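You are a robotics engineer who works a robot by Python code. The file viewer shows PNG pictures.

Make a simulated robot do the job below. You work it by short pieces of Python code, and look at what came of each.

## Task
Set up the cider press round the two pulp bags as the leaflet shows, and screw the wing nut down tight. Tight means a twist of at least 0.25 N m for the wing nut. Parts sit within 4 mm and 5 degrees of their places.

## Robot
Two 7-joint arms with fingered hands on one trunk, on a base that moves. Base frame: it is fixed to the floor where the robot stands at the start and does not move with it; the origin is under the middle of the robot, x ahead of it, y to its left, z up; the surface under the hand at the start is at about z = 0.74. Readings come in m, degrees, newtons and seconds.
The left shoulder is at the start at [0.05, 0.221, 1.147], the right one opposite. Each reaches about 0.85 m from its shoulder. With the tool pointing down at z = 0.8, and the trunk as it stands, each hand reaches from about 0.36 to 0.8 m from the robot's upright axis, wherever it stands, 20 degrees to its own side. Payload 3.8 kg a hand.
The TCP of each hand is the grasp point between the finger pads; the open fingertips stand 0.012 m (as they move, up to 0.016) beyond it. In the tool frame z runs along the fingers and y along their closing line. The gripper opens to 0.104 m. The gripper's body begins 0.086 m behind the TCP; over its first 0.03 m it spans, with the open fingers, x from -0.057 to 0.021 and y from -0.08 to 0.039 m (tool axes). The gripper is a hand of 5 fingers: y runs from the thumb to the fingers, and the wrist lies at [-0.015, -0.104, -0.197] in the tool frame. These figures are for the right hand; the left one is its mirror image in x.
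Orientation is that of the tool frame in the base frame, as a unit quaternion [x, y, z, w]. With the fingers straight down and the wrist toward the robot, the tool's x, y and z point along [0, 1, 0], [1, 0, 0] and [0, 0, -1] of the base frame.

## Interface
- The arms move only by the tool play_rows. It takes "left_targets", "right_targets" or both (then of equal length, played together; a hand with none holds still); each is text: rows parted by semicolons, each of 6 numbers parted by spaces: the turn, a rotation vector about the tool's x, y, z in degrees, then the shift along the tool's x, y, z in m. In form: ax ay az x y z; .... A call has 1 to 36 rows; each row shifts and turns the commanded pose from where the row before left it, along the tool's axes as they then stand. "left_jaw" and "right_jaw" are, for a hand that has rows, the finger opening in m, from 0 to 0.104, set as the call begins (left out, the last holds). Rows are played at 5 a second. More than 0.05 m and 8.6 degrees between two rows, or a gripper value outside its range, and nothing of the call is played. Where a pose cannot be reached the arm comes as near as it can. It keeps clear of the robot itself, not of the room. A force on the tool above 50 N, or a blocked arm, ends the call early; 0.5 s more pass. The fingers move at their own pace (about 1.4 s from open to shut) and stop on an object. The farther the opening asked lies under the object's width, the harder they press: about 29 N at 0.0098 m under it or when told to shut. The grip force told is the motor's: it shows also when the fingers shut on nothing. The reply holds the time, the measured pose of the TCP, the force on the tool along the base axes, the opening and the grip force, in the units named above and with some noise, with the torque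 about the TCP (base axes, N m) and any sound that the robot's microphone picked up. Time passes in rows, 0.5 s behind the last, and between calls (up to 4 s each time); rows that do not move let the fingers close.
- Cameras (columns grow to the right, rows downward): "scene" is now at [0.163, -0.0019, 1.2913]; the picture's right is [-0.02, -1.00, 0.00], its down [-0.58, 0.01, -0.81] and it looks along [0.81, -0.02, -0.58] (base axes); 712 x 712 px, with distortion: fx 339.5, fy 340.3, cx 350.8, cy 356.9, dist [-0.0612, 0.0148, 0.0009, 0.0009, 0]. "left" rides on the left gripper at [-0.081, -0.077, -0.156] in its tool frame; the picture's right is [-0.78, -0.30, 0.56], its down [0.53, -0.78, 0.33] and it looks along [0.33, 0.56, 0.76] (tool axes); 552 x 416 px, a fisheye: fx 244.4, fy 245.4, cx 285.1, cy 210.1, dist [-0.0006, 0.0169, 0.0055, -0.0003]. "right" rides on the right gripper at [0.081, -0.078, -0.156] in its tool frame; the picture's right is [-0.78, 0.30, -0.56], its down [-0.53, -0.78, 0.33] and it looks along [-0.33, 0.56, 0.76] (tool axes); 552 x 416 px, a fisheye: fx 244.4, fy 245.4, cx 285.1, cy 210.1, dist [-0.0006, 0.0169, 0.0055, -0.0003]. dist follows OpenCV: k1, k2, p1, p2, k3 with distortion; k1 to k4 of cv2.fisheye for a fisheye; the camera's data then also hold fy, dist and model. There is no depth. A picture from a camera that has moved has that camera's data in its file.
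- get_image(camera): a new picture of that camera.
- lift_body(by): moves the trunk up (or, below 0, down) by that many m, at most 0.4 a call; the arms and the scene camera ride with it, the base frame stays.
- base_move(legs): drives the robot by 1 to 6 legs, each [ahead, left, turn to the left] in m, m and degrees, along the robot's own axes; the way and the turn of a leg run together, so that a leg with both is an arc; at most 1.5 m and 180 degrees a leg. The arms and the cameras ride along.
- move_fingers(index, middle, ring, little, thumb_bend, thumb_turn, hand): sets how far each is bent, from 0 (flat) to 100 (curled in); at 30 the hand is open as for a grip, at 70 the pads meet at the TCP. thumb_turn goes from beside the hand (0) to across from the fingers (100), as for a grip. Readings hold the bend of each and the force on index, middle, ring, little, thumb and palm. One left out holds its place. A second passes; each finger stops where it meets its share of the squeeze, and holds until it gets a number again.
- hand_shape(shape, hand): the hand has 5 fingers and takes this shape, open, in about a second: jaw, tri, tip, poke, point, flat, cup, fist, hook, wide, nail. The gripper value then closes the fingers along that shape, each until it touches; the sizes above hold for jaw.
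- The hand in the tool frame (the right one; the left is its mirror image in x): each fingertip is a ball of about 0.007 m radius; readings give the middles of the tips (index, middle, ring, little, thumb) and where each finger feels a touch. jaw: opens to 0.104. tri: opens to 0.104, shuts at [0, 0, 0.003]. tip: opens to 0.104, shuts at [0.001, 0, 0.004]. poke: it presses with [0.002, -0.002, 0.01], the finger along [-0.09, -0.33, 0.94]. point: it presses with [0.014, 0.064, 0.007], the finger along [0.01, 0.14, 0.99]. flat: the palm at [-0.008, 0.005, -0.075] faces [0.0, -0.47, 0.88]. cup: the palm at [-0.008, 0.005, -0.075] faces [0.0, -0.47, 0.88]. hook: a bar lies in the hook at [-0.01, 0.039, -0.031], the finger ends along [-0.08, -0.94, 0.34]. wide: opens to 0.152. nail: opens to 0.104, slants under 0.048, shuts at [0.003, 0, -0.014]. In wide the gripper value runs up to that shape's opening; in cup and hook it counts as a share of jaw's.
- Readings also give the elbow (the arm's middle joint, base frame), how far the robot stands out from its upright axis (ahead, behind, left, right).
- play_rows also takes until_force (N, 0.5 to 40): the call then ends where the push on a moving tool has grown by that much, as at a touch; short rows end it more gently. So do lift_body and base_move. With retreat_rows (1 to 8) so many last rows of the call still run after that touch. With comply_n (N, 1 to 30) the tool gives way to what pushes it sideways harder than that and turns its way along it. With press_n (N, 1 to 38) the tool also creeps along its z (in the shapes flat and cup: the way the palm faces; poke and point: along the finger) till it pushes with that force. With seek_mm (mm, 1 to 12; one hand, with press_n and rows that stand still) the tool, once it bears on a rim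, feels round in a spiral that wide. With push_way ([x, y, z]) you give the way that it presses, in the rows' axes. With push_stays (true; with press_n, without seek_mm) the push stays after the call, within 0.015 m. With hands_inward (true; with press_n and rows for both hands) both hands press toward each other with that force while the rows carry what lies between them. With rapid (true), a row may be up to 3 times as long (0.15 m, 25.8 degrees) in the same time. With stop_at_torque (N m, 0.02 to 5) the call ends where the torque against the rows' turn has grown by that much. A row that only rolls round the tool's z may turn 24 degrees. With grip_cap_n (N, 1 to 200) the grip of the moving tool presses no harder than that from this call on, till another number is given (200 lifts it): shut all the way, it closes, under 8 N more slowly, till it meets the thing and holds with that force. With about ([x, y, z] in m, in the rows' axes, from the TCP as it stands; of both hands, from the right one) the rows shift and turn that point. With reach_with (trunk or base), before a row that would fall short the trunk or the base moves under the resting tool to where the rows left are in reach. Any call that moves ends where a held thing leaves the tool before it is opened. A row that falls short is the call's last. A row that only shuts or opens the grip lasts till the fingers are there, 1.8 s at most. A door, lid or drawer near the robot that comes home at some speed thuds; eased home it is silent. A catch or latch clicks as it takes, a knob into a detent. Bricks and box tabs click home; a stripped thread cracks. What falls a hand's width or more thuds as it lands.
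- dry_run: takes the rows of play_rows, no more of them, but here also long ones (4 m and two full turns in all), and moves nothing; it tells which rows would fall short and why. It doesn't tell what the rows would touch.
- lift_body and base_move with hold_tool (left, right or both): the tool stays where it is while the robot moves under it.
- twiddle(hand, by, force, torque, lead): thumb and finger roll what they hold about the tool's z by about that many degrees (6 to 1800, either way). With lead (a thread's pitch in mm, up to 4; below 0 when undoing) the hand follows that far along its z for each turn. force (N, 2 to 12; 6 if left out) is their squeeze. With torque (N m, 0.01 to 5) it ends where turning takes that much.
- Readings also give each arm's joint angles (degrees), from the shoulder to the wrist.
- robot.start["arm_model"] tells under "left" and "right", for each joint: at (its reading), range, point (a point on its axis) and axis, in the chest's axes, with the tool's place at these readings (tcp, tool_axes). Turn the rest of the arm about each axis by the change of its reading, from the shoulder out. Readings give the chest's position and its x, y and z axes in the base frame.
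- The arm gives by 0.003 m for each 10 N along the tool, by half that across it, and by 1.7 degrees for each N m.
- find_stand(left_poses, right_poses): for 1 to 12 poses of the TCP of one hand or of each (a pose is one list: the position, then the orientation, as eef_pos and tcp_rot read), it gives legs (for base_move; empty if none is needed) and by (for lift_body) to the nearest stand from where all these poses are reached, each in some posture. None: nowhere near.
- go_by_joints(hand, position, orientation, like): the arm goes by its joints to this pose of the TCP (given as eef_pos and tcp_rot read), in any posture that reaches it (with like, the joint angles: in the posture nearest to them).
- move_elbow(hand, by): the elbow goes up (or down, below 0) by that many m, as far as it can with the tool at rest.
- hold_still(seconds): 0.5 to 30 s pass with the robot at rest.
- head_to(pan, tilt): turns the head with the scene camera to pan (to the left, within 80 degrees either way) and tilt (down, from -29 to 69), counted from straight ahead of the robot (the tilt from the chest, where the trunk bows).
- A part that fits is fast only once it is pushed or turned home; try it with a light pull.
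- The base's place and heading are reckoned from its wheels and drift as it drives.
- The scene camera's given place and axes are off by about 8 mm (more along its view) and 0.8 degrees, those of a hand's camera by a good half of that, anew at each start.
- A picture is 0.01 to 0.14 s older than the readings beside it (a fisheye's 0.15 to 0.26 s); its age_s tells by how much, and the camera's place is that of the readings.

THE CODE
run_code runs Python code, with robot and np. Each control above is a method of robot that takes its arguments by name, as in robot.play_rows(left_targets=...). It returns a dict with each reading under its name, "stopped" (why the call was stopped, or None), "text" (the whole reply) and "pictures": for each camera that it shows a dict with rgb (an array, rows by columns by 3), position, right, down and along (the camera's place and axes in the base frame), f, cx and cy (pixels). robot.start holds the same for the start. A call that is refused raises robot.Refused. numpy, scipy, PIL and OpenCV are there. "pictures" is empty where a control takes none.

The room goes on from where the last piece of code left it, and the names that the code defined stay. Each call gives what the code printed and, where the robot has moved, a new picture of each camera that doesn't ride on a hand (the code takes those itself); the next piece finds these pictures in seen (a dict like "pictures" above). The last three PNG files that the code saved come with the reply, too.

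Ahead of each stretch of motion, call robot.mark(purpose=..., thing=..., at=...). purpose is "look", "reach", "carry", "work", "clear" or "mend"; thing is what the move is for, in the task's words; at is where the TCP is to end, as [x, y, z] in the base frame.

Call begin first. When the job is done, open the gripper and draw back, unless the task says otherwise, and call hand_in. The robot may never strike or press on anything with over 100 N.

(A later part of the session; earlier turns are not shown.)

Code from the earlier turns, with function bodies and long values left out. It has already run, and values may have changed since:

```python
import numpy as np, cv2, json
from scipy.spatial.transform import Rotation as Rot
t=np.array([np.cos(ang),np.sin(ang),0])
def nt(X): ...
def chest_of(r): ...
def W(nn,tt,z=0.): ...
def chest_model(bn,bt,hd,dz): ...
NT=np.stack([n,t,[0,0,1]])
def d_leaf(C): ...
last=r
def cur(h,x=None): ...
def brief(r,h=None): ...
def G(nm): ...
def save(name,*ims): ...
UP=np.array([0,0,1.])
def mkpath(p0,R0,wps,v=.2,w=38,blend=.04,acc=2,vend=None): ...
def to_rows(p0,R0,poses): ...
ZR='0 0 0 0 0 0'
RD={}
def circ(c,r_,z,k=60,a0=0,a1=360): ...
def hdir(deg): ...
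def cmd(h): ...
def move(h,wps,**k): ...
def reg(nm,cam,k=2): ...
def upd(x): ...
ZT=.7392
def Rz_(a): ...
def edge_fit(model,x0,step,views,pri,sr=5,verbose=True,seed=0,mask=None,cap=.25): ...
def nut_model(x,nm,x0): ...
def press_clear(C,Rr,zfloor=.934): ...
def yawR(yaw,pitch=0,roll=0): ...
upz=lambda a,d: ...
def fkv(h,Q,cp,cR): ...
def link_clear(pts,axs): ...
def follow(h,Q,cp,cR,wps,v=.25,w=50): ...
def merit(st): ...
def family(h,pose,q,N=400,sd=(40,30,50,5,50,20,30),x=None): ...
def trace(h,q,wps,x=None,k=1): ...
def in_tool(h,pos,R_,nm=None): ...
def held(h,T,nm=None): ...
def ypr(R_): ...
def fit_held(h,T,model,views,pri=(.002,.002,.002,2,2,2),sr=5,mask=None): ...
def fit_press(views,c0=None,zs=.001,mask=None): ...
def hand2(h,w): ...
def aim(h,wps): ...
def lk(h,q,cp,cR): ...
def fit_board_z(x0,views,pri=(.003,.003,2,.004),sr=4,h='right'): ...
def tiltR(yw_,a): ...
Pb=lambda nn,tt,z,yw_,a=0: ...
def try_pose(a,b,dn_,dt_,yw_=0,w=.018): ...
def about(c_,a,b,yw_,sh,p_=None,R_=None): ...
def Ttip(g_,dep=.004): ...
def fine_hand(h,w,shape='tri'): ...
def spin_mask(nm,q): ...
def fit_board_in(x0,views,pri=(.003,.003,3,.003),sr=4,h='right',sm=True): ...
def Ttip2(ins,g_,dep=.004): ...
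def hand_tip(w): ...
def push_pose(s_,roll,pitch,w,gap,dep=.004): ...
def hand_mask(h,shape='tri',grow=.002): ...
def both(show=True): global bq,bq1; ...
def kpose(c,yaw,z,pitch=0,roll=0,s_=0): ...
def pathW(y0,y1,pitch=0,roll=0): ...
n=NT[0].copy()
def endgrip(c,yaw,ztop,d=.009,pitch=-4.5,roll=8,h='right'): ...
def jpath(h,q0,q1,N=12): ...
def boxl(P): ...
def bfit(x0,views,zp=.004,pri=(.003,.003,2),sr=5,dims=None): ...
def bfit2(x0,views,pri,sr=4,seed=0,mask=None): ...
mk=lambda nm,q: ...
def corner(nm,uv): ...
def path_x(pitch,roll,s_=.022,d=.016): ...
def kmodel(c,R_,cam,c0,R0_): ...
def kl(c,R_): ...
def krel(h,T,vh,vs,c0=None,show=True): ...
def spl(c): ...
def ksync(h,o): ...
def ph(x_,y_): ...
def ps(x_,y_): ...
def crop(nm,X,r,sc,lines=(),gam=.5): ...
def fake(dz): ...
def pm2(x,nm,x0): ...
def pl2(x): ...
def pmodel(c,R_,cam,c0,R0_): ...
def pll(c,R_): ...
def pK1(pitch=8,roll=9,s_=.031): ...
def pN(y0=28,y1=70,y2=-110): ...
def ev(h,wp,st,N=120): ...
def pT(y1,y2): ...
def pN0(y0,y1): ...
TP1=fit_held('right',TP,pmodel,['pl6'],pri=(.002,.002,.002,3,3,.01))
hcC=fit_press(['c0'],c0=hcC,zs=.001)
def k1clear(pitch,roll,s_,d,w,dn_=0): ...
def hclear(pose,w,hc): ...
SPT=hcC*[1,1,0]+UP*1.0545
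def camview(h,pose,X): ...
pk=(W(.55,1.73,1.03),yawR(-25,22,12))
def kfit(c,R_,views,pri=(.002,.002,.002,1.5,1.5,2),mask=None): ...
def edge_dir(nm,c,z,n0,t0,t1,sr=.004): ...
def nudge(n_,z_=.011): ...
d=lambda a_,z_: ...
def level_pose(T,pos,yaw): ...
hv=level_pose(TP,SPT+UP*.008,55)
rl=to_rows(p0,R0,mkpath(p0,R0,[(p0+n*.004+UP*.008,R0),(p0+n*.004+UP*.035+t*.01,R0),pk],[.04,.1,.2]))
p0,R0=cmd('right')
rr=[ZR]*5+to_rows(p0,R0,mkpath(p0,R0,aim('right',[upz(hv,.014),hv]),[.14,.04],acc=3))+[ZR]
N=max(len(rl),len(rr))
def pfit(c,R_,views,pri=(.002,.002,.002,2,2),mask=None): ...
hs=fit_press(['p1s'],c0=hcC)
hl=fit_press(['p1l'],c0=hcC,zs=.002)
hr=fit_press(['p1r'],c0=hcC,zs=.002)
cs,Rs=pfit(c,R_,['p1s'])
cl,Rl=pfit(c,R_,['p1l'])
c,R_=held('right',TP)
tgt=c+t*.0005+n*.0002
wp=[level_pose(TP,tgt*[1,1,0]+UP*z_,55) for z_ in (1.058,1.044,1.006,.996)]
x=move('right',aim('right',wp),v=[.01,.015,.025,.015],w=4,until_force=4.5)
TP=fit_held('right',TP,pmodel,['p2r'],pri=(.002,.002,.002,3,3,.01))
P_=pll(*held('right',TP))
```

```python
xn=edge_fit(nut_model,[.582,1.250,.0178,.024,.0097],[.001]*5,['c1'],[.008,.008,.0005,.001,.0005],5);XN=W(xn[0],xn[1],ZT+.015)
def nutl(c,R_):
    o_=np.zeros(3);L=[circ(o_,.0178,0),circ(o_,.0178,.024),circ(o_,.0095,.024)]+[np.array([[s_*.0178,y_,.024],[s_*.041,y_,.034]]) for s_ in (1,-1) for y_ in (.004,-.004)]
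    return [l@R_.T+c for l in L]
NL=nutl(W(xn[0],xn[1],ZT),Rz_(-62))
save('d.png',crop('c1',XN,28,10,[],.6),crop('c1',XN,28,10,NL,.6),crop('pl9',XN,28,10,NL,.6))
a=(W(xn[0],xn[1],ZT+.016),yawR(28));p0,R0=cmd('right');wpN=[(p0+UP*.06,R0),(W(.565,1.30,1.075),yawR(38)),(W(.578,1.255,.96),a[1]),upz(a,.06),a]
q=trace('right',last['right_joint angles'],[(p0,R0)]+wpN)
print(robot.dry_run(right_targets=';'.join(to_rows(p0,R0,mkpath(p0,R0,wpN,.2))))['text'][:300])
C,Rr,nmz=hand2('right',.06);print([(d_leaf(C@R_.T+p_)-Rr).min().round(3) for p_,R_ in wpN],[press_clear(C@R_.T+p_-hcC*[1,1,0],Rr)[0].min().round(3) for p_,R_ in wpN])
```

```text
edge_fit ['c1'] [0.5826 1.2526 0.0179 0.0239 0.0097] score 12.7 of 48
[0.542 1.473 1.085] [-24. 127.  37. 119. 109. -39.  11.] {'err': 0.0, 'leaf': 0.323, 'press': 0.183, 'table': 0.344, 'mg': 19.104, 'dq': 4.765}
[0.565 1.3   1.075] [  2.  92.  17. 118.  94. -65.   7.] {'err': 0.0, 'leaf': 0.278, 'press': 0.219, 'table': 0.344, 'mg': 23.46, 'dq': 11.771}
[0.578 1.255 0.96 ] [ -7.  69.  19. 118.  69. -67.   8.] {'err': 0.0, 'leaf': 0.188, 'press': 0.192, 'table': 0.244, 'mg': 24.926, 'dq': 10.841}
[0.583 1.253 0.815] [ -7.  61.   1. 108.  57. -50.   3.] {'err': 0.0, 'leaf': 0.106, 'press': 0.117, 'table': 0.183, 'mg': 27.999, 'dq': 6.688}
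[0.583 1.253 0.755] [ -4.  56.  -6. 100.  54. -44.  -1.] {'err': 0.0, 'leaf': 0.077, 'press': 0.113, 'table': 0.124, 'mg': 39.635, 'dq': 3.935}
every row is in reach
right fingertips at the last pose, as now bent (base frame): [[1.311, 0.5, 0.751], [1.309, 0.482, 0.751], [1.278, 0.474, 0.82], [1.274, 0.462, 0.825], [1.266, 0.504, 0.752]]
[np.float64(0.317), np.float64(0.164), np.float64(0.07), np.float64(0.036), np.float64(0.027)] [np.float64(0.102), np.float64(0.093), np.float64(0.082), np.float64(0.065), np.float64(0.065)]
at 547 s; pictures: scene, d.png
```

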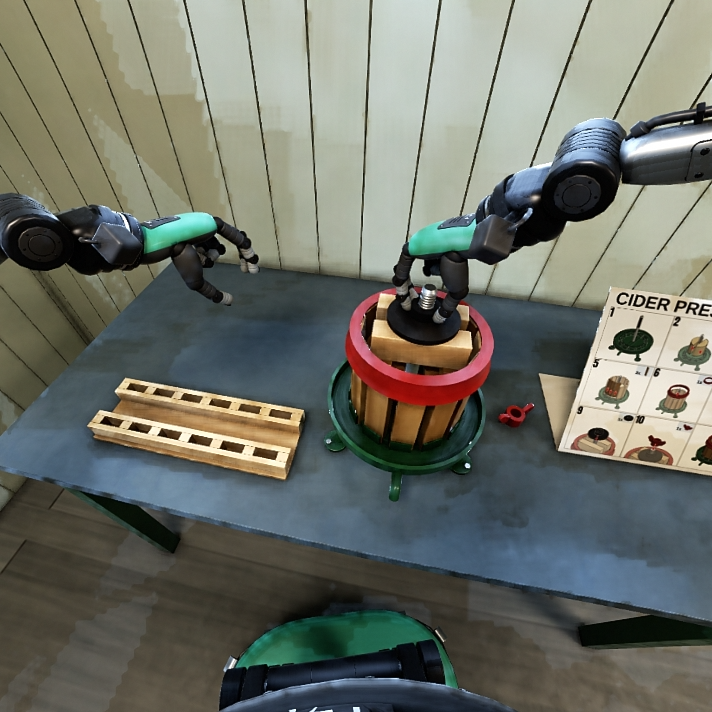

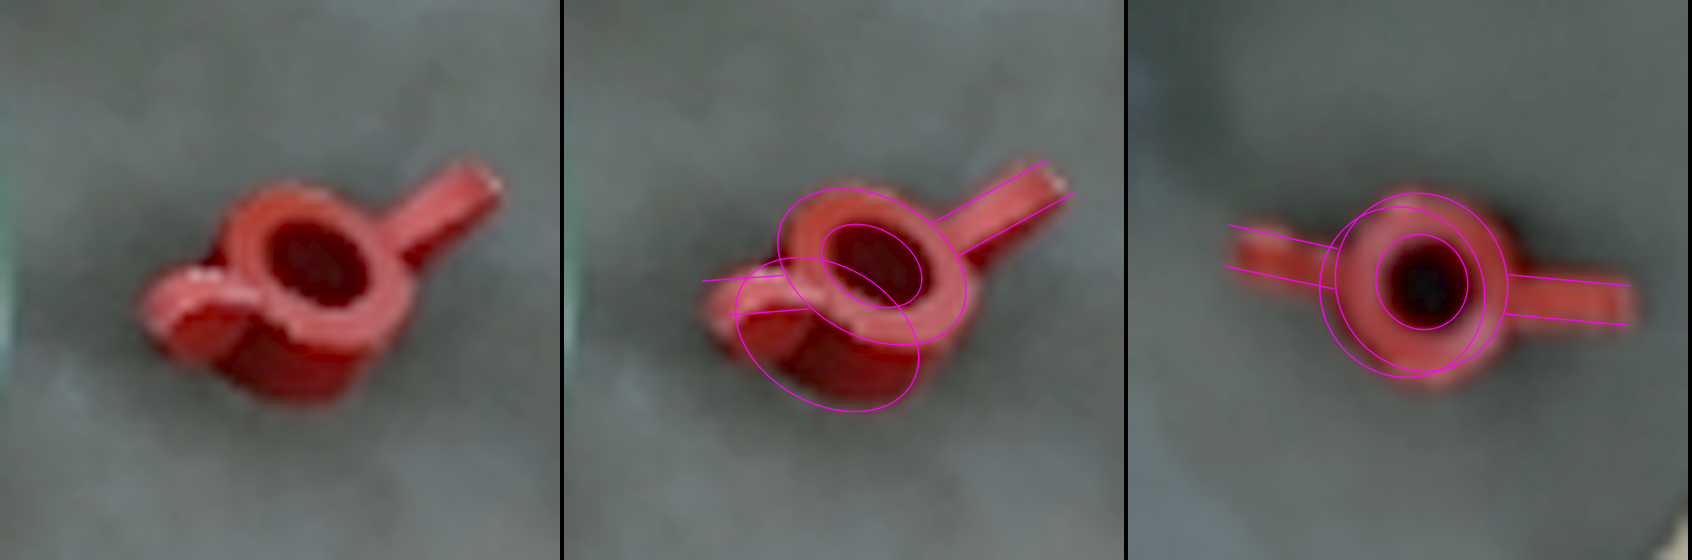

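```python
robot.mark(purpose='clear',thing='plate',at=list(cur('right')[0]+UP*.06))
p0,R0=cmd('right');x=upd(robot.play_rows(right_targets=';'.join(to_rows(p0,R0,[(p0-UP*.001,R0),(p0-UP*.001,R0),(p0,R0)])),right_jaw=.058));print(x['right_gripper_width'],x['right_finger forces'],x['right_contact_force'])
NC=W(.583,1.2505);a=(NC+UP*(ZT+.016),yawR(28));robot.mark(purpose='reach',thing='wing nut',at=list(a[0]))
p0,R0=cmd('right');wpN=[(p0+UP*.062,R0),(W(.565,1.30,1.075),yawR(38)),(W(.578,1.255,.96),a[1]),upz(a,.065)]
x=move('right',wpN,v=[.12,.2,.2,.16],still=1)
reg('u1r','right');reg('u1s','scene');reg('u1l','left')
xn=edge_fit(nut_model,[.583,1.2505,.0178,.024,.0097],[.001]*5,['u1r'],[.006,.006,.0005,.002,.0005],6);NL=nutl(W(xn[0],xn[1],ZT),Rz_(-62))
save('e.png',crop('u1r',XN,60,5,[],.6),crop('u1r',XN,60,5,NL,.6),crop('u1s',SPT-UP*.04,70,5,[],.6))
```

```text
0.059 [0.1, 0.1, 0.0, 0.1, 0.0, 0.0] [-1.1, -0.1, 0.2]
t 552.5 stopped None base [0.0389 1.5016] 14.8 chest [1.0701, 1.0505, 1.1923]
right nt [0.5837 1.2518 0.8202] F [-0.3, 0.0, -0.6] M [0.03, 0.03, 0.04] w 0.0589 g 0.1 [0.0, 0.0, 0.0, 0.0, 0.0, 0.1] q [-7.1, 64.2, 0.0, 107.9, 59.3, -48.5, 4.1]
  * right joints allow a turn about the tool's z of [100.0, -170.0]
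   off target mm [0.7 1.3 0. ] deg 0.15
edge_fit ['u1r'] [0.5821 1.2498 0.0177 0.0238 0.0097] score 18.1 of 48
at 553 s; pictures: scene, e.png
```

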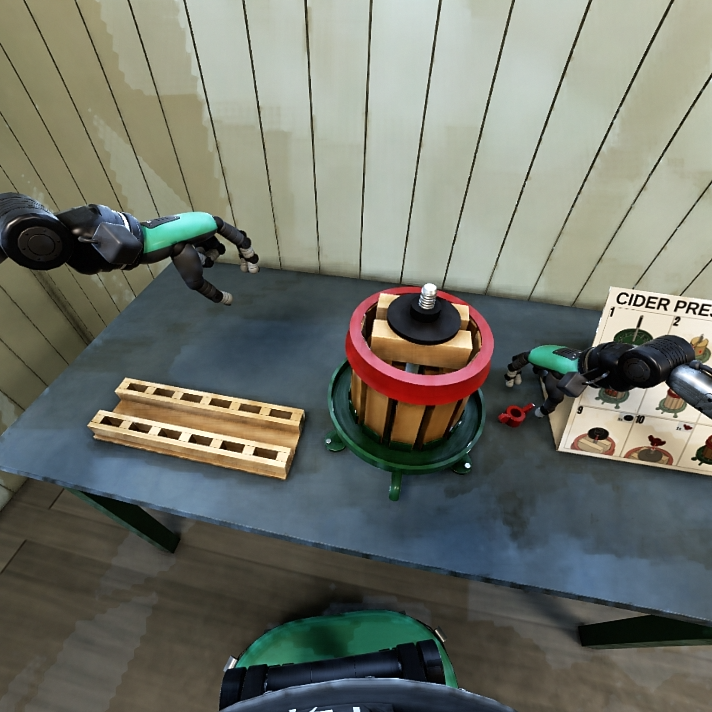

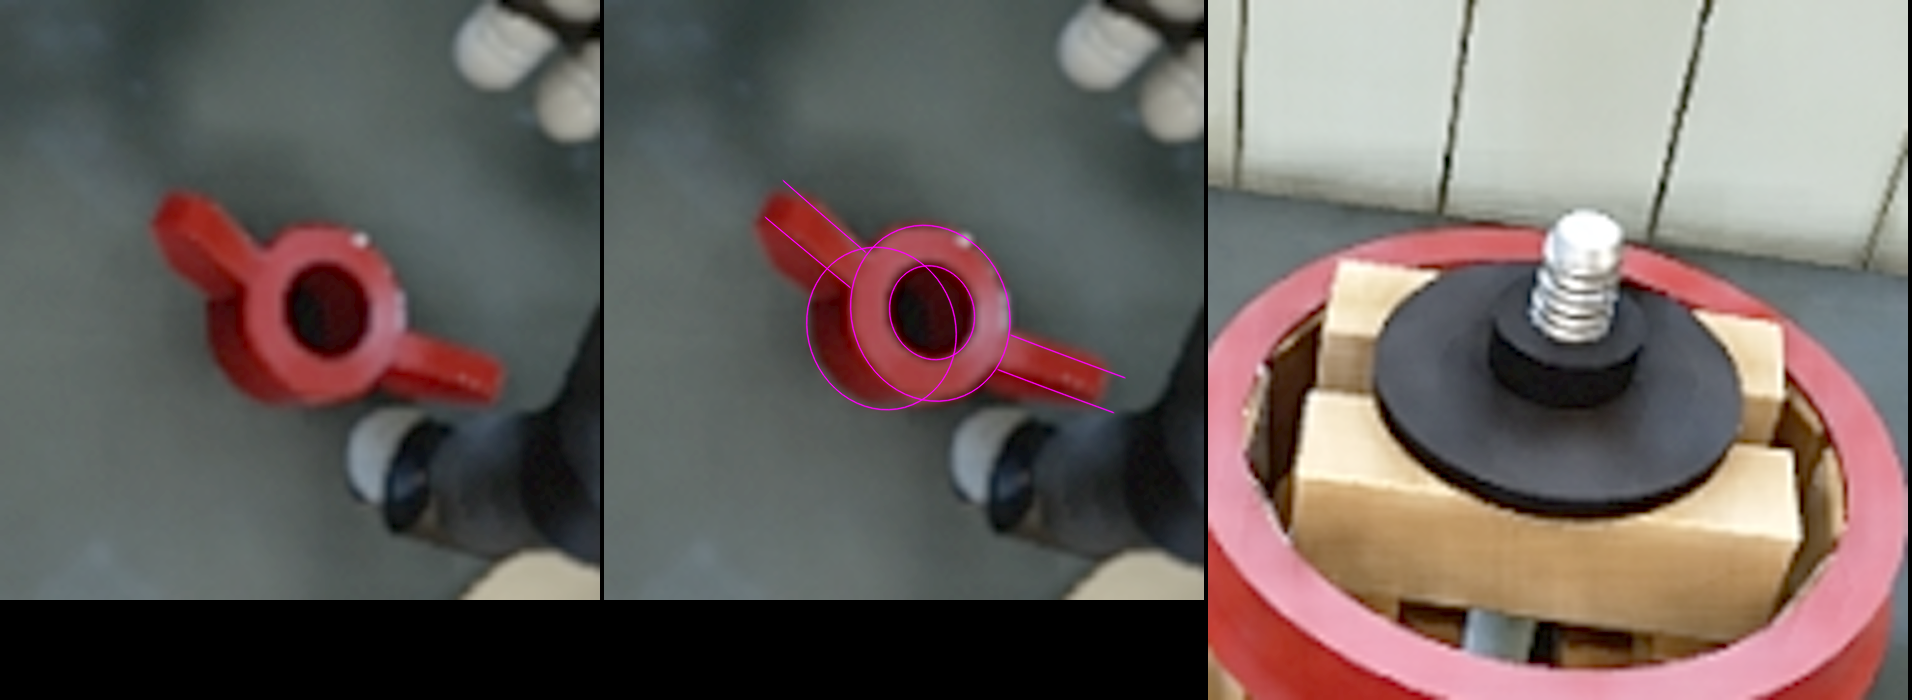

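```python
NC=W(.582,1.2502);a=(NC+UP*(ZT+.0175),yawR(28))
x=move('right',aim('right',[upz(a,.025),a]),v=.06,until_force=4,jaw=.054)
if not x['stopped']:
    x=upd(robot.play_rows(right_targets=ZR+';'+ZR,right_jaw=0.,grip_cap_n=18))
    if x['right_finger forces'][4]<11: x=upd(robot.play_rows(right_targets=ZR,right_jaw=0.,grip_cap_n=18))
    brief(x,'right');reg('u2r','right')
    robot.mark(purpose='carry',thing='wing nut',at=list(SPT+UP*.018))
    p0,R0=cmd('right');x=move('right',[(p0+UP*.06,R0)],v=.12);reg('u3r','right')
    save('a.png',crop('u2r',XN,70,5,nutl(NC+UP*ZT,Rz_(-62)),.6),crop('u3r',XN+UP*.06,70,5,[],.6))
```

```text
t 555.7 stopped None base [0.0389 1.5016] 14.8 chest [1.0701, 1.0505, 1.1923]
right nt [0.5793 1.2492 0.7568] F [-0.6, 0.1, -0.5] M [0.03, -0.03, -0.02] w 0.0539 g 0.1 [0.0, 0.0, 0.0, 0.0, 0.0, 0.0] q [-4.8, 58.4, -6.7, 101.0, 55.5, -42.8, 0.0]
  * right joints allow a turn about the tool's z of [220.0, -160.0]
   off target mm [-1.7  0.6  0.2] deg 0.31
t 557.6 stopped None base [0.0389 1.5016] 14.8 chest [1.0702, 1.0504, 1.1922]
right nt [0.5794 1.2492 0.7566] F [0.6, 0.4, 0.7] M [0.03, -0.02, -0.03] w 0.0281 g 12.4 [6.8, 4.6, 0.0, 0.0, 11.3, 0.1] q [-4.9, 58.4, -6.7, 101.0, 55.4, -42.8, 0.0]
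  * left_mean force [-0.02, 0.1, -0.11]
  * right_mean force [-0.12, 0.03, 0.25]
  * right_touch [[0.0063, 0.0144, 0.0036], [-0.0076, 0.0177, 0.0034], None, None, [-0.0003, -0.0175, 0.0031]]
  * right joints allow a turn about the tool's z of [220.0, -160.0]
t 559.1 stopped None base [0.0389 1.5016] 14.8 chest [1.0702, 1.0503, 1.1922]
right nt [0.5831 1.25   0.8188] F [-0.4, -1.0, -1.9] M [0.01, 0.02, -0.05] w 0.0252 g 17.6 [9.8, 7.6, 0.1, 0.0, 16.4, 0.0] q [-8.3, 64.5, 0.8, 108.1, 59.6, -47.9, 4.0]
  * right_touch [[0.0062, 0.0148, 0.0044], [-0.0066, 0.017, 0.0038], None, None, [0.0, -0.0174, 0.003]]
  * right joints allow a turn about the tool's z of [230.0, -170.0]
   off target mm [2.4 1.  2.1] deg 0.32
at 559 s; pictures: scene, a.png
```

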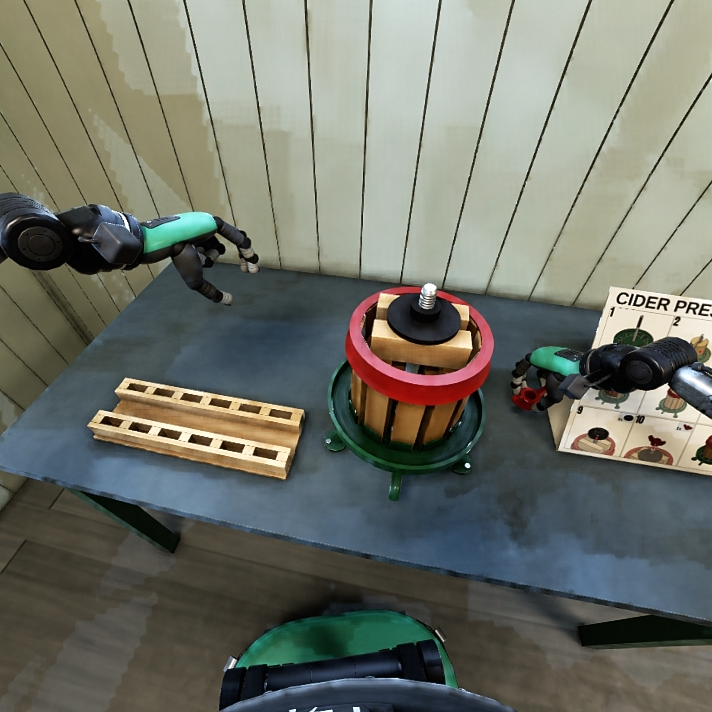

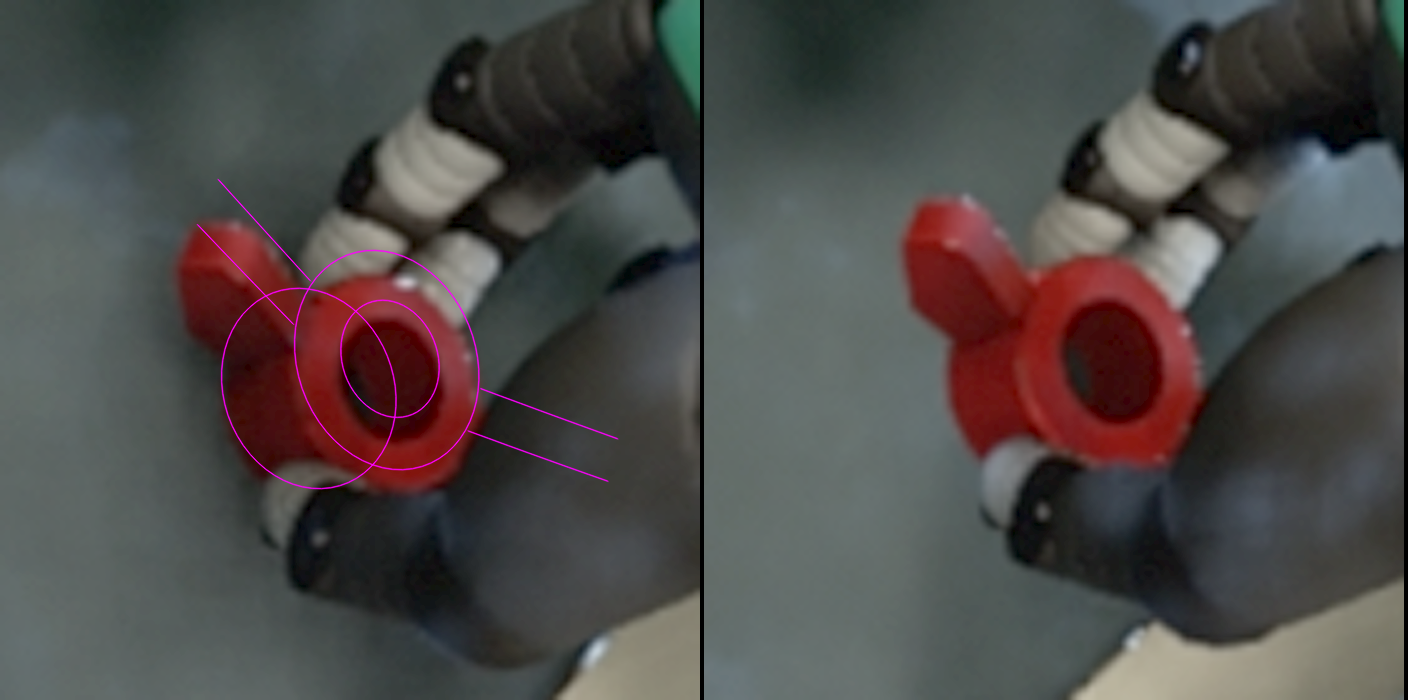

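```python
ND=dict(R=.0178,H=.024,ro=.0096)
def nmodel(c,R_,cam,c0,R0_):
    v=R0_.T@(np.array(cam)-c0);az=np.degrees(np.arctan2(v@t,v@n));o_=np.zeros(3)
    L=[(circ(o_,ND['R'],ND['H'],33),1.),(circ(o_,ND['ro'],ND['H'],21),1.5),(circ(o_,ND['R'],0,13,az-85,az+85),1.2)]
    for s_ in (90,-90): L.append((np.array([hdir(az+s_)*ND['R']+UP*z_ for z_ in (.002,.012,.022)]),.7))
    return [(l@R_.T+c,w_) for l,w_ in L]
def nl2(c,R_): o_=np.zeros(3);return [l@R_.T+c for l in (circ(o_,ND['R'],0),circ(o_,ND['R'],ND['H']),circ(o_,ND['ro'],ND['H']),circ(o_,ND['ro'],0))]
T0=(np.array([0,-.001,.0175]),in_tool('right',NC,np.eye(3))[1])
def nfit(T,v_,pri=(.002,.002,.002,2,2,.01),sr=6):
    pt,Rt=cur('right',RD[v_[0]]);c0,R0_=pt+Rt@T[0],Rt@T[1]
    def mk(x): Q_=Rot.from_rotvec(np.radians(x[3]*n+x[4]*t+x[5]*UP)).as_matrix();return pt+Q_@(c0-pt)+x[0]*n+x[1]*t+x[2]*UP,Q_@R0_
    def red(nm,q):
        im=G(nm)['rgb'][int(q[1])-3:int(q[1])+5,int(q[0])-3:int(q[0])+5].astype(float);return ((im[...,0]>1.6*im[...,1]+8)).mean()>.15
    x=edge_fit(lambda x,nm,x0:nmodel(*mk(x),G(nm)['position'],c0,R0_),np.zeros(6),[.001]*3+[.5]*3,v_,pri,sr,mask=red);c,R_=mk(x);print(' nut at',nt(c).round(4),ypr(R_)[1])
    return (Rt.T@(c-pt),Rt.T@R_)
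TN2=nfit(T0,['u2r'],pri=(.003,.003,.002,.5,.5,.01));TN=nfit(TN2,['u3r']);TN=nfit(TN,['u3r'],sr=4);print(TN2[0],TN[0],TN[1][:,2])
save('a.png',crop('u2r',XN,50,7,nl2(*held('right',TN2,'u2r')),.6),crop('u3r',XN+UP*.06,50,7,nl2(*held('right',TN)),.6))
for y1 in (150,135,120):
    hv=level_pose(TN,SPT+UP*.007,y1);p0,R0=cmd('right');wp=[(W(.578,1.262,.96),yawR(35)),(W(.565,1.32,1.09),yawR(70)),upz(hv,.02),hv];rows=to_rows(p0,R0,mkpath(p0,R0,wp,.22,w=42))
    k=len(rows);rows+=['0 0 20 0 0 0']*10;print(y1,k,robot.dry_run(right_targets=';'.join(rows))['text'][:400])
q=trace('right',last['right_joint angles'],[cur('right')]+wp+[(hv[0],yawR(y_)) for y_ in (75,30,-15,-60)])
```

```text
edge_fit ['u2r'] [ 0.0009 -0.0011  0.0004 -0.0012 -0.0506  0.0001] score 26.0 of 65
 nut at [0.5795 1.2476 0.7395] [-0.001  0.   ]
edge_fit ['u3r'] [-0.0001  0.0003 -0.0007  0.3263 -0.0605  0.0003] score 27.4 of 66
 nut at [0.5831 1.2489 0.801 ] [-0.002 -0.006]
edge_fit ['u3r'] [0. 0. 0. 0. 0. 0.] score 27.6 of 67
 nut at [0.5831 1.2489 0.801 ] [-0.002 -0.006]
[-0.0014 -0.0007  0.0171] [-0.001  -0.0006  0.0178] [-0.0041 -0.0044 -1.    ]
150 20 every row is in reach
right fingertips at the last pose, as now bent (base frame): [[1.42, 0.66, 1.075], [1.402, 0.658, 1.075], [1.387, 0.686, 1.145], [1.375, 0.687, 1.15], [1.414, 0.701, 1.076]]
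135 18 every row is in reach
right fingertips at the last pose, as now bent (base frame): [[1.415, 0.659, 1.075], [1.397, 0.662, 1.075], [1.39, 0.693, 1.145], [1.379, 0.697, 1.15], [1.419, 0.701, 1.076]]
120 16 every row is in reach
right fingertips at the last pose, as now bent (base frame): [[1.409, 0.659, 1.075], [1.392, 0.667, 1.075], [1.394, 0.699, 1.145], [1.384, 0.705, 1.15], [1.425, 0.698, 1.076]]
[0.578 1.262 0.96 ] [ -9.  75.  17. 116.  77. -61.   1.] {'err': 0.0, 'leaf': 0.129, 'press': 0.136, 'table': 0.234, 'mg': 28.391, 'dq': 6.633}
[0.565 1.32  1.09 ] [-11. 109.  22. 105. 131. -60. -40.] {'err': 0.0, 'leaf': 0.196, 'press': 0.219, 'table': 0.3, 'mg': 29.812, 'dq': 18.139}
[0.543 1.47  1.099] [-43. 138.  48.  87. 157. -74. -82.] {'err': 0.0, 'leaf': 0.254, 'press': 0.213, 'table': 0.343, 'mg': 7.155, 'dq': 8.417}
[0.543 1.47  1.079] [-44. 137.  48.  88. 156. -72. -83.] {'err': 0.0, 'leaf': 0.287, 'press': 0.196, 'table': 0.343, 'mg': 7.886, 'dq': 2.214}
[0.543 1.47  1.079] [-24. 134.  29. 109. 147. -40. -38.] {'err': 0.0, 'leaf': 0.284, 'press': 0.197, 'table': 0.343, 'mg': 8.888, 'dq': 10.255}
[0.543 1.47  1.079] [ -6. 146.  11. 122. 138. -16.  24.] {'err': 0.093, 'leaf': 0.308, 'press': 0.204, 'table': 0.343, 'mg': 1.0, 'dq': 14.728}
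[0.543 1.47  1.079] [ -6. 146.  19. 121. 116. -35.  94.] {'err': 0.187, 'leaf': 0.329, 'press': 0.219, 'table': 0.343, 'mg': 1.0, 'dq': 15.178}
[0.543 1.47  1.079] [-42. 146.  56. 103. 100. -99. 137.] {'err': 0.115, 'leaf': 0.402, 'press': 0.197, 'table': 0.343, 'mg': 1.0, 'dq': 18.104}
at 559 s; pictures: scene, a.png
```

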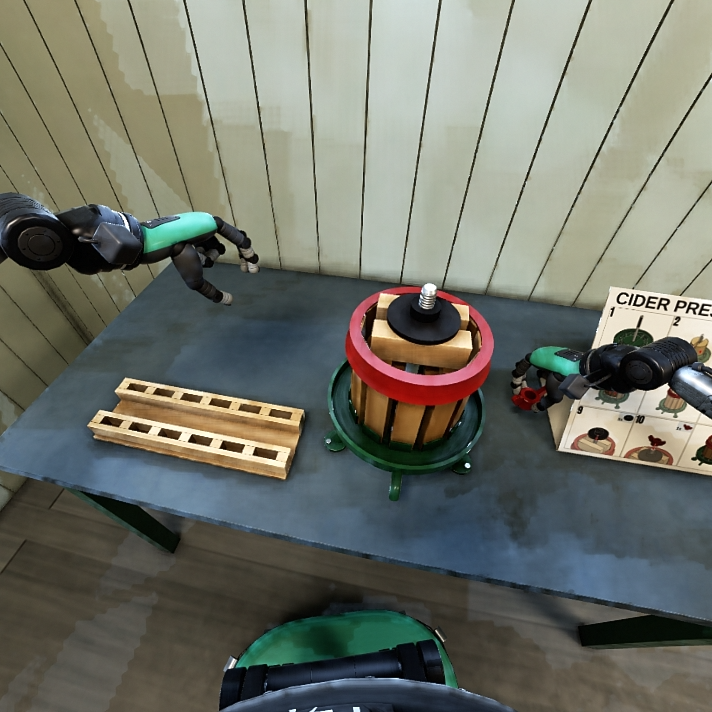

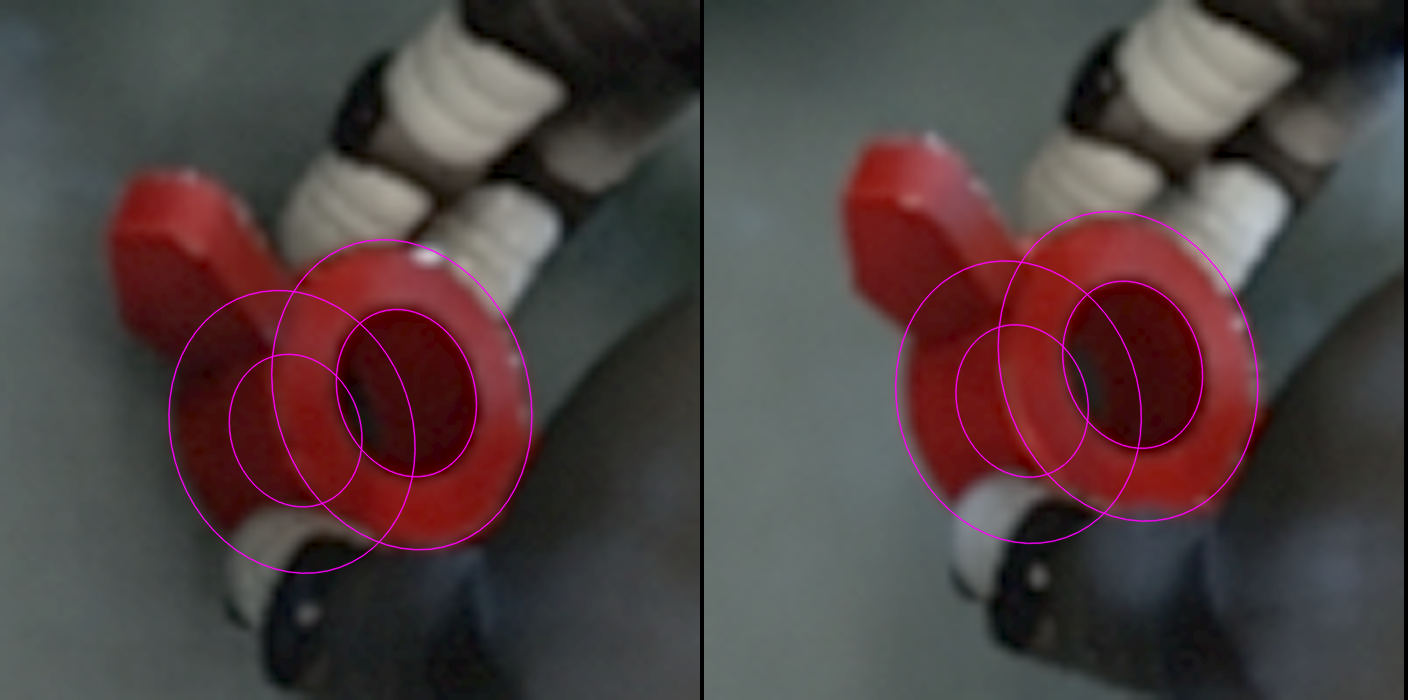

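```python
stC=(.0389,1.5016,14.8)
def fakeC(dz):
    cp,cR=chest_model(*stC,dz);return {'chest position':cp.tolist(),'chest axes':cR.T.tolist()}
cT=SPT+UP*.018
for dz in (.037,.08,.12,.16,.2):
    print(dz,nt(chest_model(*stC,dz)[0]).round(3))
    for y1,y2 in ((150,-50),(130,-50),(110,-70)):
        wp=[(cT,yawR(y_)) for y_ in np.linspace(y1,y2,5)];Q,cp,cR,el=family('right',wp[0],[80,45,-60,75,120,-90,-80],N=150,x=fakeC(dz))
        if not len(Q): print('   ',y1,None);continue
        Q2,s2=follow('right',Q,cp,cR,wp);m=merit(s2);i=m.argmax();print('   ',y1,y2,'ok',int((m>.01).sum()),'of',len(Q),round(float(m[i]),3),Q[i].round(),Q2[i].round(),round(float(s2['dq'][i]),1))
```

```text
0.037 [0.04  1.502 1.19 ]
    150 -50 ok 20 of 73 0.051 [ 113.   39. -102.   74.  139.  -99.  -97.] [ 139.   28. -125.  107.   95.  -95.  130.] 16.3
    130 -50 ok 18 of 141 0.051 [ 115.   46. -103.   82.  139.  -86.  -81.] [ 140.   28. -125.  107.   95.  -95.  130.] 16.4
    110 -70 ok 10 of 147 0.04 [ 120.   53. -108.   92.  137.  -72.  -63.] [ 140.   21. -129.   97.  107.  -99.  142.] 16.6
0.08 [0.03  1.499 1.233]
    150 -50 ok 23 of 100 0.051 [ 106.   38. -102.   72.  137.  -96. -101.] [ 129.   29. -123.  106.   88.  -94.  132.] 17.8
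    130 -50 ok 24 of 143 0.05 [ 107.   45. -103.   81.  136.  -83.  -84.] [ 128.   29. -122.  106.   88.  -95.  132.] 17.8
    110 -70 ok 11 of 147 0.039 [ 113.   52. -109.   91.  135.  -69.  -66.] [ 129.   21. -126.   96.  101.  -98.  145.] 18.2
0.12 [0.02  1.496 1.274]
    150 -50 ok 27 of 118 0.047 [  98.   36. -101.   69.  133.  -94. -104.] [ 116.   30. -118.  104.   80.  -96.  134.] 19.2
    130 -50 ok 27 of 143 0.046 [ 101.   44. -104.   78.  135.  -80.  -87.] [ 119.   28. -122.  104.   83.  -93.  134.] 19.7
    110 -70 ok 12 of 146 0.033 [ 103.   51. -106.   88.  132.  -66.  -69.] [ 115.   24. -119.   94.   91. -102.  147.] 19.5
0.16 [0.014 1.495 1.314]
    150 -50 ok 27 of 130 0.049 [  94.   34. -103.   66.  132.  -91. -107.] [ 108.   30. -117.  102.   75.  -95.  135.] 21.5
    130 -50 ok 28 of 143 0.048 [  95.   42. -103.   75.  133.  -78.  -90.] [ 109.   30. -118.  102.   75.  -95.  135.] 21.6
    110 -70 ok 12 of 146 0.035 [  98.   49. -107.   86.  131.  -63.  -72.] [ 107.   24. -117.   92.   85. -101.  148.] 22.1
0.2 [0.012 1.494 1.354]
    150 -50 ok 26 of 140 0.047 [  89.   33. -103.   63.  130.  -89. -110.] [  99.   30. -114.  100.   68.  -96.  136.] 24.0
    130 -50 ok 26 of 145 0.046 [  89.   41. -102.   73.  131.  -76.  -93.] [  98.   31. -112.  100.   67.  -97.  135.] 23.5
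    110 -70 ok 16 of 146 0.035 [  93.   48. -107.   84.  130.  -60.  -75.] [  98.   24. -114.   90.   79. -101.  149.] 25.5
at 559 s; pictures: none, as the robot has not moved
```

```python
hv=level_pose(TN,SPT+UP*.007,135);pre=upz(hv,.035)
Q,cp,cR,el=family('right',pre,[110,45,-103,80,138,-88,-85],N=300,sd=(25,15,25,5,25,10,20));i=np.argmin(abs(Q[:,2]+100)+abs(Q[:,0]-112));qN=Q[i];print(qN.round(1))
def jp2(h,q0,q1,N=12):
    cp,cR=chest_of(last);u=np.linspace(0,1,N)[:,None];Q=np.array(q0)*(1-u)+np.array(q1)*u
    T_,RT,pts,axs=fkv(h,Q,np.repeat(cp[None],N,0),np.repeat(cR[None],N,0));a,b,c=link_clear(pts,axs);C,Rr,_=hand2(h,.03)
    for i in range(N):
        H=C@RT[i].T+T_[i];pc_=press_clear(H-hcC*[1,1,0],Rr);print(nt(T_[i]).round(3),'tilt',round(np.degrees(np.arccos(-RT[i][2,2]))),'leaf',a[i].round(3),'hand leaf',(d_leaf(H)-Rr).min().round(3),'hand press',min(pc_[0].min(),pc_[1].min()).round(3),'el',nt(pts[i,3]).round(2))
jp2('right',last['right_joint angles'],qN)
q=trace('right',last['right_joint angles'],[cur('right'),(W(.575,1.275,1.0),yawR(45))]);jp2('right',q,qN)
```

```text
[116.   43.6 -99.7  78.5 140.1 -92.9 -82.2]
[0.58  1.249 0.82 ] tilt 1 leaf 0.11 hand leaf 0.034 hand press 0.07 el [0.2  1.04 1.06]
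[0.578 1.289 0.821] tilt 4 leaf 0.092 hand leaf 0.065 hand press 0.049 el [0.22 1.05 1.05]
[0.576 1.33  0.83 ] tilt 8 leaf 0.081 hand leaf 0.093 hand press 0.006 el [0.25 1.07 1.04]
[0.572 1.371 0.846] tilt 10 leaf 0.082 hand leaf 0.116 hand press -0.015 el [0.28 1.08 1.04]
[0.567 1.407 0.869] tilt 11 leaf 0.096 hand leaf 0.133 hand press -0.016 el [0.3  1.1  1.05]
[0.561 1.437 0.895] tilt 11 leaf 0.119 hand leaf 0.155 hand press -0.016 el [0.33 1.11 1.07]
[0.555 1.46  0.925] tilt 10 leaf 0.15 hand leaf 0.184 hand press -0.007 el [0.35 1.13 1.09]
[0.55  1.475 0.958] tilt 9 leaf 0.185 hand leaf 0.217 hand press -0.012 el [0.37 1.14 1.11]
[0.547 1.482 0.992] tilt 7 leaf 0.22 hand leaf 0.251 hand press -0.003 el [0.39 1.15 1.15]
[0.545 1.483 1.029] tilt 5 leaf 0.25 hand leaf 0.285 hand press -0.003 el [0.4  1.16 1.18]
[0.544 1.479 1.07 ] tilt 2 leaf 0.283 hand leaf 0.309 hand press 0.007 el [0.4  1.17 1.22]
[0.543 1.47  1.114] tilt 1 leaf 0.319 hand leaf 0.317 hand press 0.052 el [0.39 1.18 1.26]
[0.575 1.275 1.   ] [ -1.  81.  14. 114.  90. -63. -10.] {'err': 0.0, 'leaf': 0.126, 'press': 0.135, 'table': 0.233, 'mg': 30.052, 'dq': 7.954}
[0.575 1.275 1.   ] tilt 1 leaf 0.2 hand leaf 0.104 hand press 0.065 el [0.23 1.02 1.14]
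[0.57  1.288 0.991] tilt 4 leaf 0.179 hand leaf 0.112 hand press 0.048 el [0.24 1.03 1.13]
[0.566 1.31  0.986] tilt 8 leaf 0.159 hand leaf 0.128 hand press 0.025 el [0.26 1.04 1.11]
[0.561 1.337 0.986] tilt 11 leaf 0.142 hand leaf 0.143 hand press 0.001 el [0.27 1.05 1.1 ]
[0.556 1.368 0.991] tilt 13 leaf 0.134 hand leaf 0.155 hand press -0.001 el [0.3  1.07 1.1 ]
[0.551 1.397 1.   ] tilt 14 leaf 0.14 hand leaf 0.172 hand press 0.003 el [0.32 1.08 1.1 ]
[0.545 1.424 1.013] tilt 14 leaf 0.159 hand leaf 0.194 hand press -0.006 el [0.34 1.1  1.12]
[0.54  1.447 1.028] tilt 13 leaf 0.188 hand leaf 0.222 hand press -0.007 el [0.36 1.12 1.13]
[0.536 1.463 1.045] tilt 11 leaf 0.222 hand leaf 0.255 hand press 0.003 el [0.38 1.13 1.16]
[0.535 1.472 1.065] tilt 8 leaf 0.257 hand leaf 0.287 hand press 0.002 el [0.39 1.15 1.19]
[0.538 1.475 1.087] tilt 4 leaf 0.286 hand leaf 0.311 hand press 0.022 el [0.4  1.17 1.23]
[0.543 1.47  1.114] tilt 1 leaf 0.319 hand leaf 0.317 hand press 0.052 el [0.39 1.18 1.26]
at 559 s; pictures: none, as the robot has not moved
```

```python
def jclear(h,q0,q1,N=16):
    cp,cR=chest_of(last);u=np.linspace(0,1,N)[:,None];Q=np.array(q0)*(1-u)+np.array(q1)*u
    T_,RT,pts,axs=fkv(h,Q,np.repeat(cp[None],N,0),np.repeat(cR[None],N,0));a,b,c=link_clear(pts,axs);C,Rr,_=hand2(h,.03);C=np.vstack([C,[[.04,0,-.01],[-.04,0,-.01],[0,0,.005]]]);Rr=np.r_[Rr,.008,.008,.018]
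    H=np.einsum('nij,kj->nki',RT,C)+T_[:,None];Hf=H.reshape(-1,3);Rf=np.tile(Rr,N);pc_=press_clear(Hf-hcC*[1,1,0],Rf)
    return dict(arm_leaf=a.min().round(3),hand_leaf=(d_leaf(Hf)-Rf).min().round(3),press=min(pc_[0].min(),pc_[1].min()).round(3),zmin=T_[:,2].min().round(3))
for P_,yw in ((W(.57,1.25,1.10),50),(W(.57,1.27,1.12),70),(W(.57,1.22,1.12),60),(W(.58,1.28,1.14),90)):
    pose=(P_,yawR(yw));Q,cp,cR,el=family('right',pose,[90,70,-80,105,110,-60,-20],N=300,sd=(30,15,30,5,25,15,20))
    for q3 in (-60,-80,-100):
        ok=np.where((Q[:,1]<90)&(Q[:,0]>20))[0];i=ok[np.argmin(abs(Q[ok,2]-q3))];Q2,s2=follow('right',Q[[i]],cp[[i]],cR[[i]],[pose,upz(hv,.03),hv]+[(hv[0],yawR(y_)) for y_ in (90,45,0,-45)])
        print(nt(P_).round(2),yw,Q[i].round(),jclear('right',last['right_joint angles'],Q[i]),Q2[0].round(),merit(s2).round(3))
```

```text
[0.57 1.25 1.1 ] 50 [ 30.  65.  10. 107.  86. -95. -15.] {'arm_leaf': np.float64(0.11), 'hand_leaf': np.float64(0.034), 'press': np.float64(0.069), 'zmin': np.float64(0.82)} [  96.   36.  -74.  109.   62. -114.  118.] [-1.691]
[0.57 1.25 1.1 ] 50 [ 30.  65.  10. 107.  86. -95. -15.] {'arm_leaf': np.float64(0.11), 'hand_leaf': np.float64(0.034), 'press': np.float64(0.069), 'zmin': np.float64(0.82)} [  96.   36.  -74.  109.   62. -114.  118.] [-1.691]
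[0.57 1.25 1.1 ] 50 [ 30.  65.  10. 107.  86. -95. -15.] {'arm_leaf': np.float64(0.11), 'hand_leaf': np.float64(0.034), 'press': np.float64(0.069), 'zmin': np.float64(0.82)} [  96.   36.  -74.  109.   62. -114.  118.] [-1.691]
[0.57 1.27 1.12] 70 [ 88.  83. -60.  98. 115. -82. -36.] {'arm_leaf': np.float64(0.104), 'hand_leaf': np.float64(0.034), 'press': np.float64(0.033), 'zmin': np.float64(0.82)} [ 104.   37.  -85.  109.   69. -114.  122.] [-0.808]
[0.57 1.27 1.12] 70 [106.  83. -80.  98. 117. -80. -37.] {'arm_leaf': np.float64(0.102), 'hand_leaf': np.float64(0.034), 'press': np.float64(0.021), 'zmin': np.float64(0.82)} [ 115.   37.  -97.  109.   76. -113.  124.] [0.005]
[0.57 1.27 1.12] 70 [ 124.   83. -100.   98.  119.  -79.  -38.] {'arm_leaf': np.float64(0.102), 'hand_leaf': np.float64(0.034), 'press': np.float64(0.008), 'zmin': np.float64(0.82)} [ 135.   32. -119.  109.   90.  -98.  126.] [0.043]
[0.57 1.22 1.12] 60 [ 87.  89. -60.  98. 114. -80. -33.] {'arm_leaf': np.float64(0.105), 'hand_leaf': np.float64(0.034), 'press': np.float64(0.049), 'zmin': np.float64(0.82)} [ 104.   37.  -85.  109.   69. -114.  122.] [-0.808]
[0.57 1.22 1.12] 60 [107.  90. -80.  98. 114. -80. -33.] {'arm_leaf': np.float64(0.104), 'hand_leaf': np.float64(0.034), 'press': np.float64(0.038), 'zmin': np.float64(0.82)} [ 116.   37.  -97.  109.   77. -113.  124.] [0.006]
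[0.57 1.22 1.12] 60 [ 126.   90. -100.   98.  114.  -80.  -33.] {'arm_leaf': np.float64(0.103), 'hand_leaf': np.float64(0.034), 'press': np.float64(0.029), 'zmin': np.float64(0.82)} [ 136.   32. -120.  109.   91.  -97.  126.] [0.046]
[0.58 1.28 1.14] 90 [ 92.  72. -60.  85. 119. -96. -53.] {'arm_leaf': np.float64(0.091), 'hand_leaf': np.float64(0.034), 'press': np.float64(0.038), 'zmin': np.float64(0.82)} [ 105.   37.  -85.  109.   69. -114.  122.] [-0.78]
[0.58 1.28 1.14] 90 [108.  73. -80.  85. 124. -92. -56.] {'arm_leaf': np.float64(0.089), 'hand_leaf': np.float64(0.034), 'press': np.float64(0.023), 'zmin': np.float64(0.82)} [ 116.   37.  -98.  109.   77. -112.  124.] [0.007]
[0.58 1.28 1.14] 90 [ 124.   73. -100.   85.  129.  -89.  -58.] {'arm_leaf': np.float64(0.089), 'hand_leaf': np.float64(0.034), 'press': np.float64(0.006), 'zmin': np.float64(0.82)} [ 136.   32. -119.  109.   90.  -97.  126.] [0.045]
at 559 s; pictures: none, as the robot has not moved
```

```python
pose=(W(.57,1.24,1.125),yawR(75));Q,cp,cR,el=family('right',pose,[90,70,-80,105,110,-60,-20],N=300,sd=(30,15,30,5,25,15,20));ok=np.where((Q[:,1]<90)&(Q[:,0]>20))[0]
for q3 in (-40,-60,-80,-100): i=ok[np.argmin(abs(Q[ok,2]-q3))];cl=jclear('right',last['right_joint angles'],Q[i]);print(Q[i].round(),cl)
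i=ok[np.argmin(abs(Q[ok,2]+72))];cl=jclear('right',last['right_joint angles'],Q[i]);assert cl['press']>.03 and abs(Q[i,2]+72)<10
x=upd(robot.go_by_joints(hand='right',position=list(pose[0]),orientation=list(Rot.from_matrix(pose[1]).as_quat()),like=list(Q[i])));brief(x,'right')
q=trace('right',last['right_joint angles'],[cur('right'),upz(hv,.025),hv]+[(hv[0],yawR(y_)) for y_ in (90,45,0,-45)])
```

```text
[ 71.  81. -40.  93. 115. -90. -44.] {'arm_leaf': np.float64(0.103), 'hand_leaf': np.float64(0.034), 'press': np.float64(0.061), 'zmin': np.float64(0.82)}
[ 88.  83. -60.  93. 118. -87. -45.] {'arm_leaf': np.float64(0.1), 'hand_leaf': np.float64(0.034), 'press': np.float64(0.048), 'zmin': np.float64(0.82)}
[107.  84. -80.  93. 120. -86. -46.] {'arm_leaf': np.float64(0.099), 'hand_leaf': np.float64(0.034), 'press': np.float64(0.036), 'zmin': np.float64(0.82)}
[ 125.   84. -100.   93.  122.  -84.  -47.] {'arm_leaf': np.float64(0.098), 'hand_leaf': np.float64(0.034), 'press': np.float64(0.023), 'zmin': np.float64(0.82)}
t 563.0 stopped None base [0.0389 1.5015] 14.8 chest [1.0711, 1.05, 1.1939]
right nt [0.5683 1.2404 1.1222] F [0.9, -0.4, -3.7] M [0.01, -0.02, 0.02] w 0.0239 g 18.1 [8.7, 6.0, 0.0, 0.0, 16.5, 0.1] q [85.3, 83.2, -57.5, 93.3, 117.6, -87.2, -45.0]
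  * right_touch [[0.0078, 0.0149, 0.0039], [-0.007, 0.0167, 0.003], None, None, [0.0001, -0.0174, 0.0026]]
[0.543 1.47  1.104] [  90.   41.  -62.   80.  119. -105.  -72.] {'err': 0.0, 'leaf': 0.261, 'press': 0.21, 'table': 0.334, 'mg': 10.383, 'dq': 7.093}
[0.543 1.47  1.079] [  87.   42.  -63.   81.  118. -102.  -74.] {'err': 0.0, 'leaf': 0.255, 'press': 0.193, 'table': 0.325, 'mg': 12.583, 'dq': 2.581}
[0.543 1.47  1.079] [ 85.  58. -63. 102. 107. -77. -31.] {'err': 0.0, 'leaf': 0.258, 'press': 0.197, 'table': 0.323, 'mg': 18.036, 'dq': 9.62}
[0.543 1.47  1.079] [ 90.  63. -68. 119.  80. -72.  27.] {'err': 0.0, 'leaf': 0.291, 'press': 0.203, 'table': 0.329, 'mg': 24.592, 'dq': 12.138}
[0.543 1.47  1.079] [ 95.  53. -74. 122.  61. -98.  78.] {'err': 0.0, 'leaf': 0.293, 'press': 0.202, 'table': 0.343, 'mg': 16.878, 'dq': 11.635}
[0.543 1.47  1.079] [ 104.   38.  -84.  109.   68. -114.  122.] {'err': 0.045, 'leaf': 0.278, 'press': 0.2, 'table': 0.345, 'mg': 1.0, 'dq': 9.35}
at 563 s; pictures: scene
```

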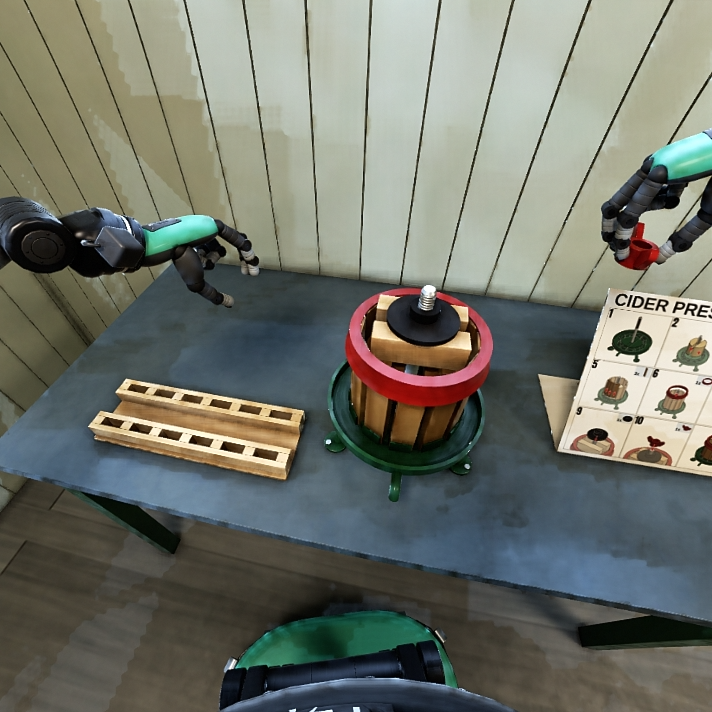

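```python
reg('u4r','right');TN=nfit(TN,['u4r']);hv=level_pose(TN,SPT+UP*.007,140)
x=move('right',aim('right',[upz(hv,.018),hv]),v=[.17,.04],w=42,acc=3,still=1)
reg('u5r','right');reg('u5s','scene');reg('u5l','left');TN=nfit(TN,['u5r']);c,R_=held('right',TN)
save('f.png',crop('u5r',SPT+UP*.015,55,6,nl2(c,R_)+spl(hcC),.6),crop('u5s',SPT+UP*.01,40,8,nl2(c,R_)+spl(hcC),.6),crop('u5l',SPT+UP*.01,40,8,nl2(c,R_)+spl(hcC),.6))
```

```text
edge_fit ['u4r'] [ 0.0001  0.0005 -0.      0.2035  0.0287  0.    ] score 27.4 of 65
 nut at [0.5691 1.2401 1.1044] [ 0.009 -0.007]
t 566.1 stopped None base [0.0389 1.5015] 14.8 chest [1.0725, 1.0496, 1.1885]
right nt [0.5455 1.4696 1.0824] F [-0.8, 0.0, -1.2] M [-0.01, 0.01, -0.04] w 0.0243 g 17.7 [10.3, 8.5, 0.0, 0.0, 17.4, 0.0] q [88.7, 40.3, -62.7, 78.8, 117.8, -106.2, -77.4]
  * right_touch [[0.0072, 0.0144, 0.0044], [-0.0067, 0.0175, 0.0033], None, None, [0.0008, -0.0172, 0.0027]]
  * right joints allow a turn about the tool's z of [260.0, -80.0]
   off target mm [0.1 0.3 0.4] deg 0.29
edge_fit ['u5r'] [ 0.0005 -0.0001 -0.0005 -0.1164 -0.0387  0.    ] score 27.6 of 67
 nut at [0.5469 1.4701 1.0642] [-0.007  0.002]
at 566 s; pictures: scene, f.png
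```

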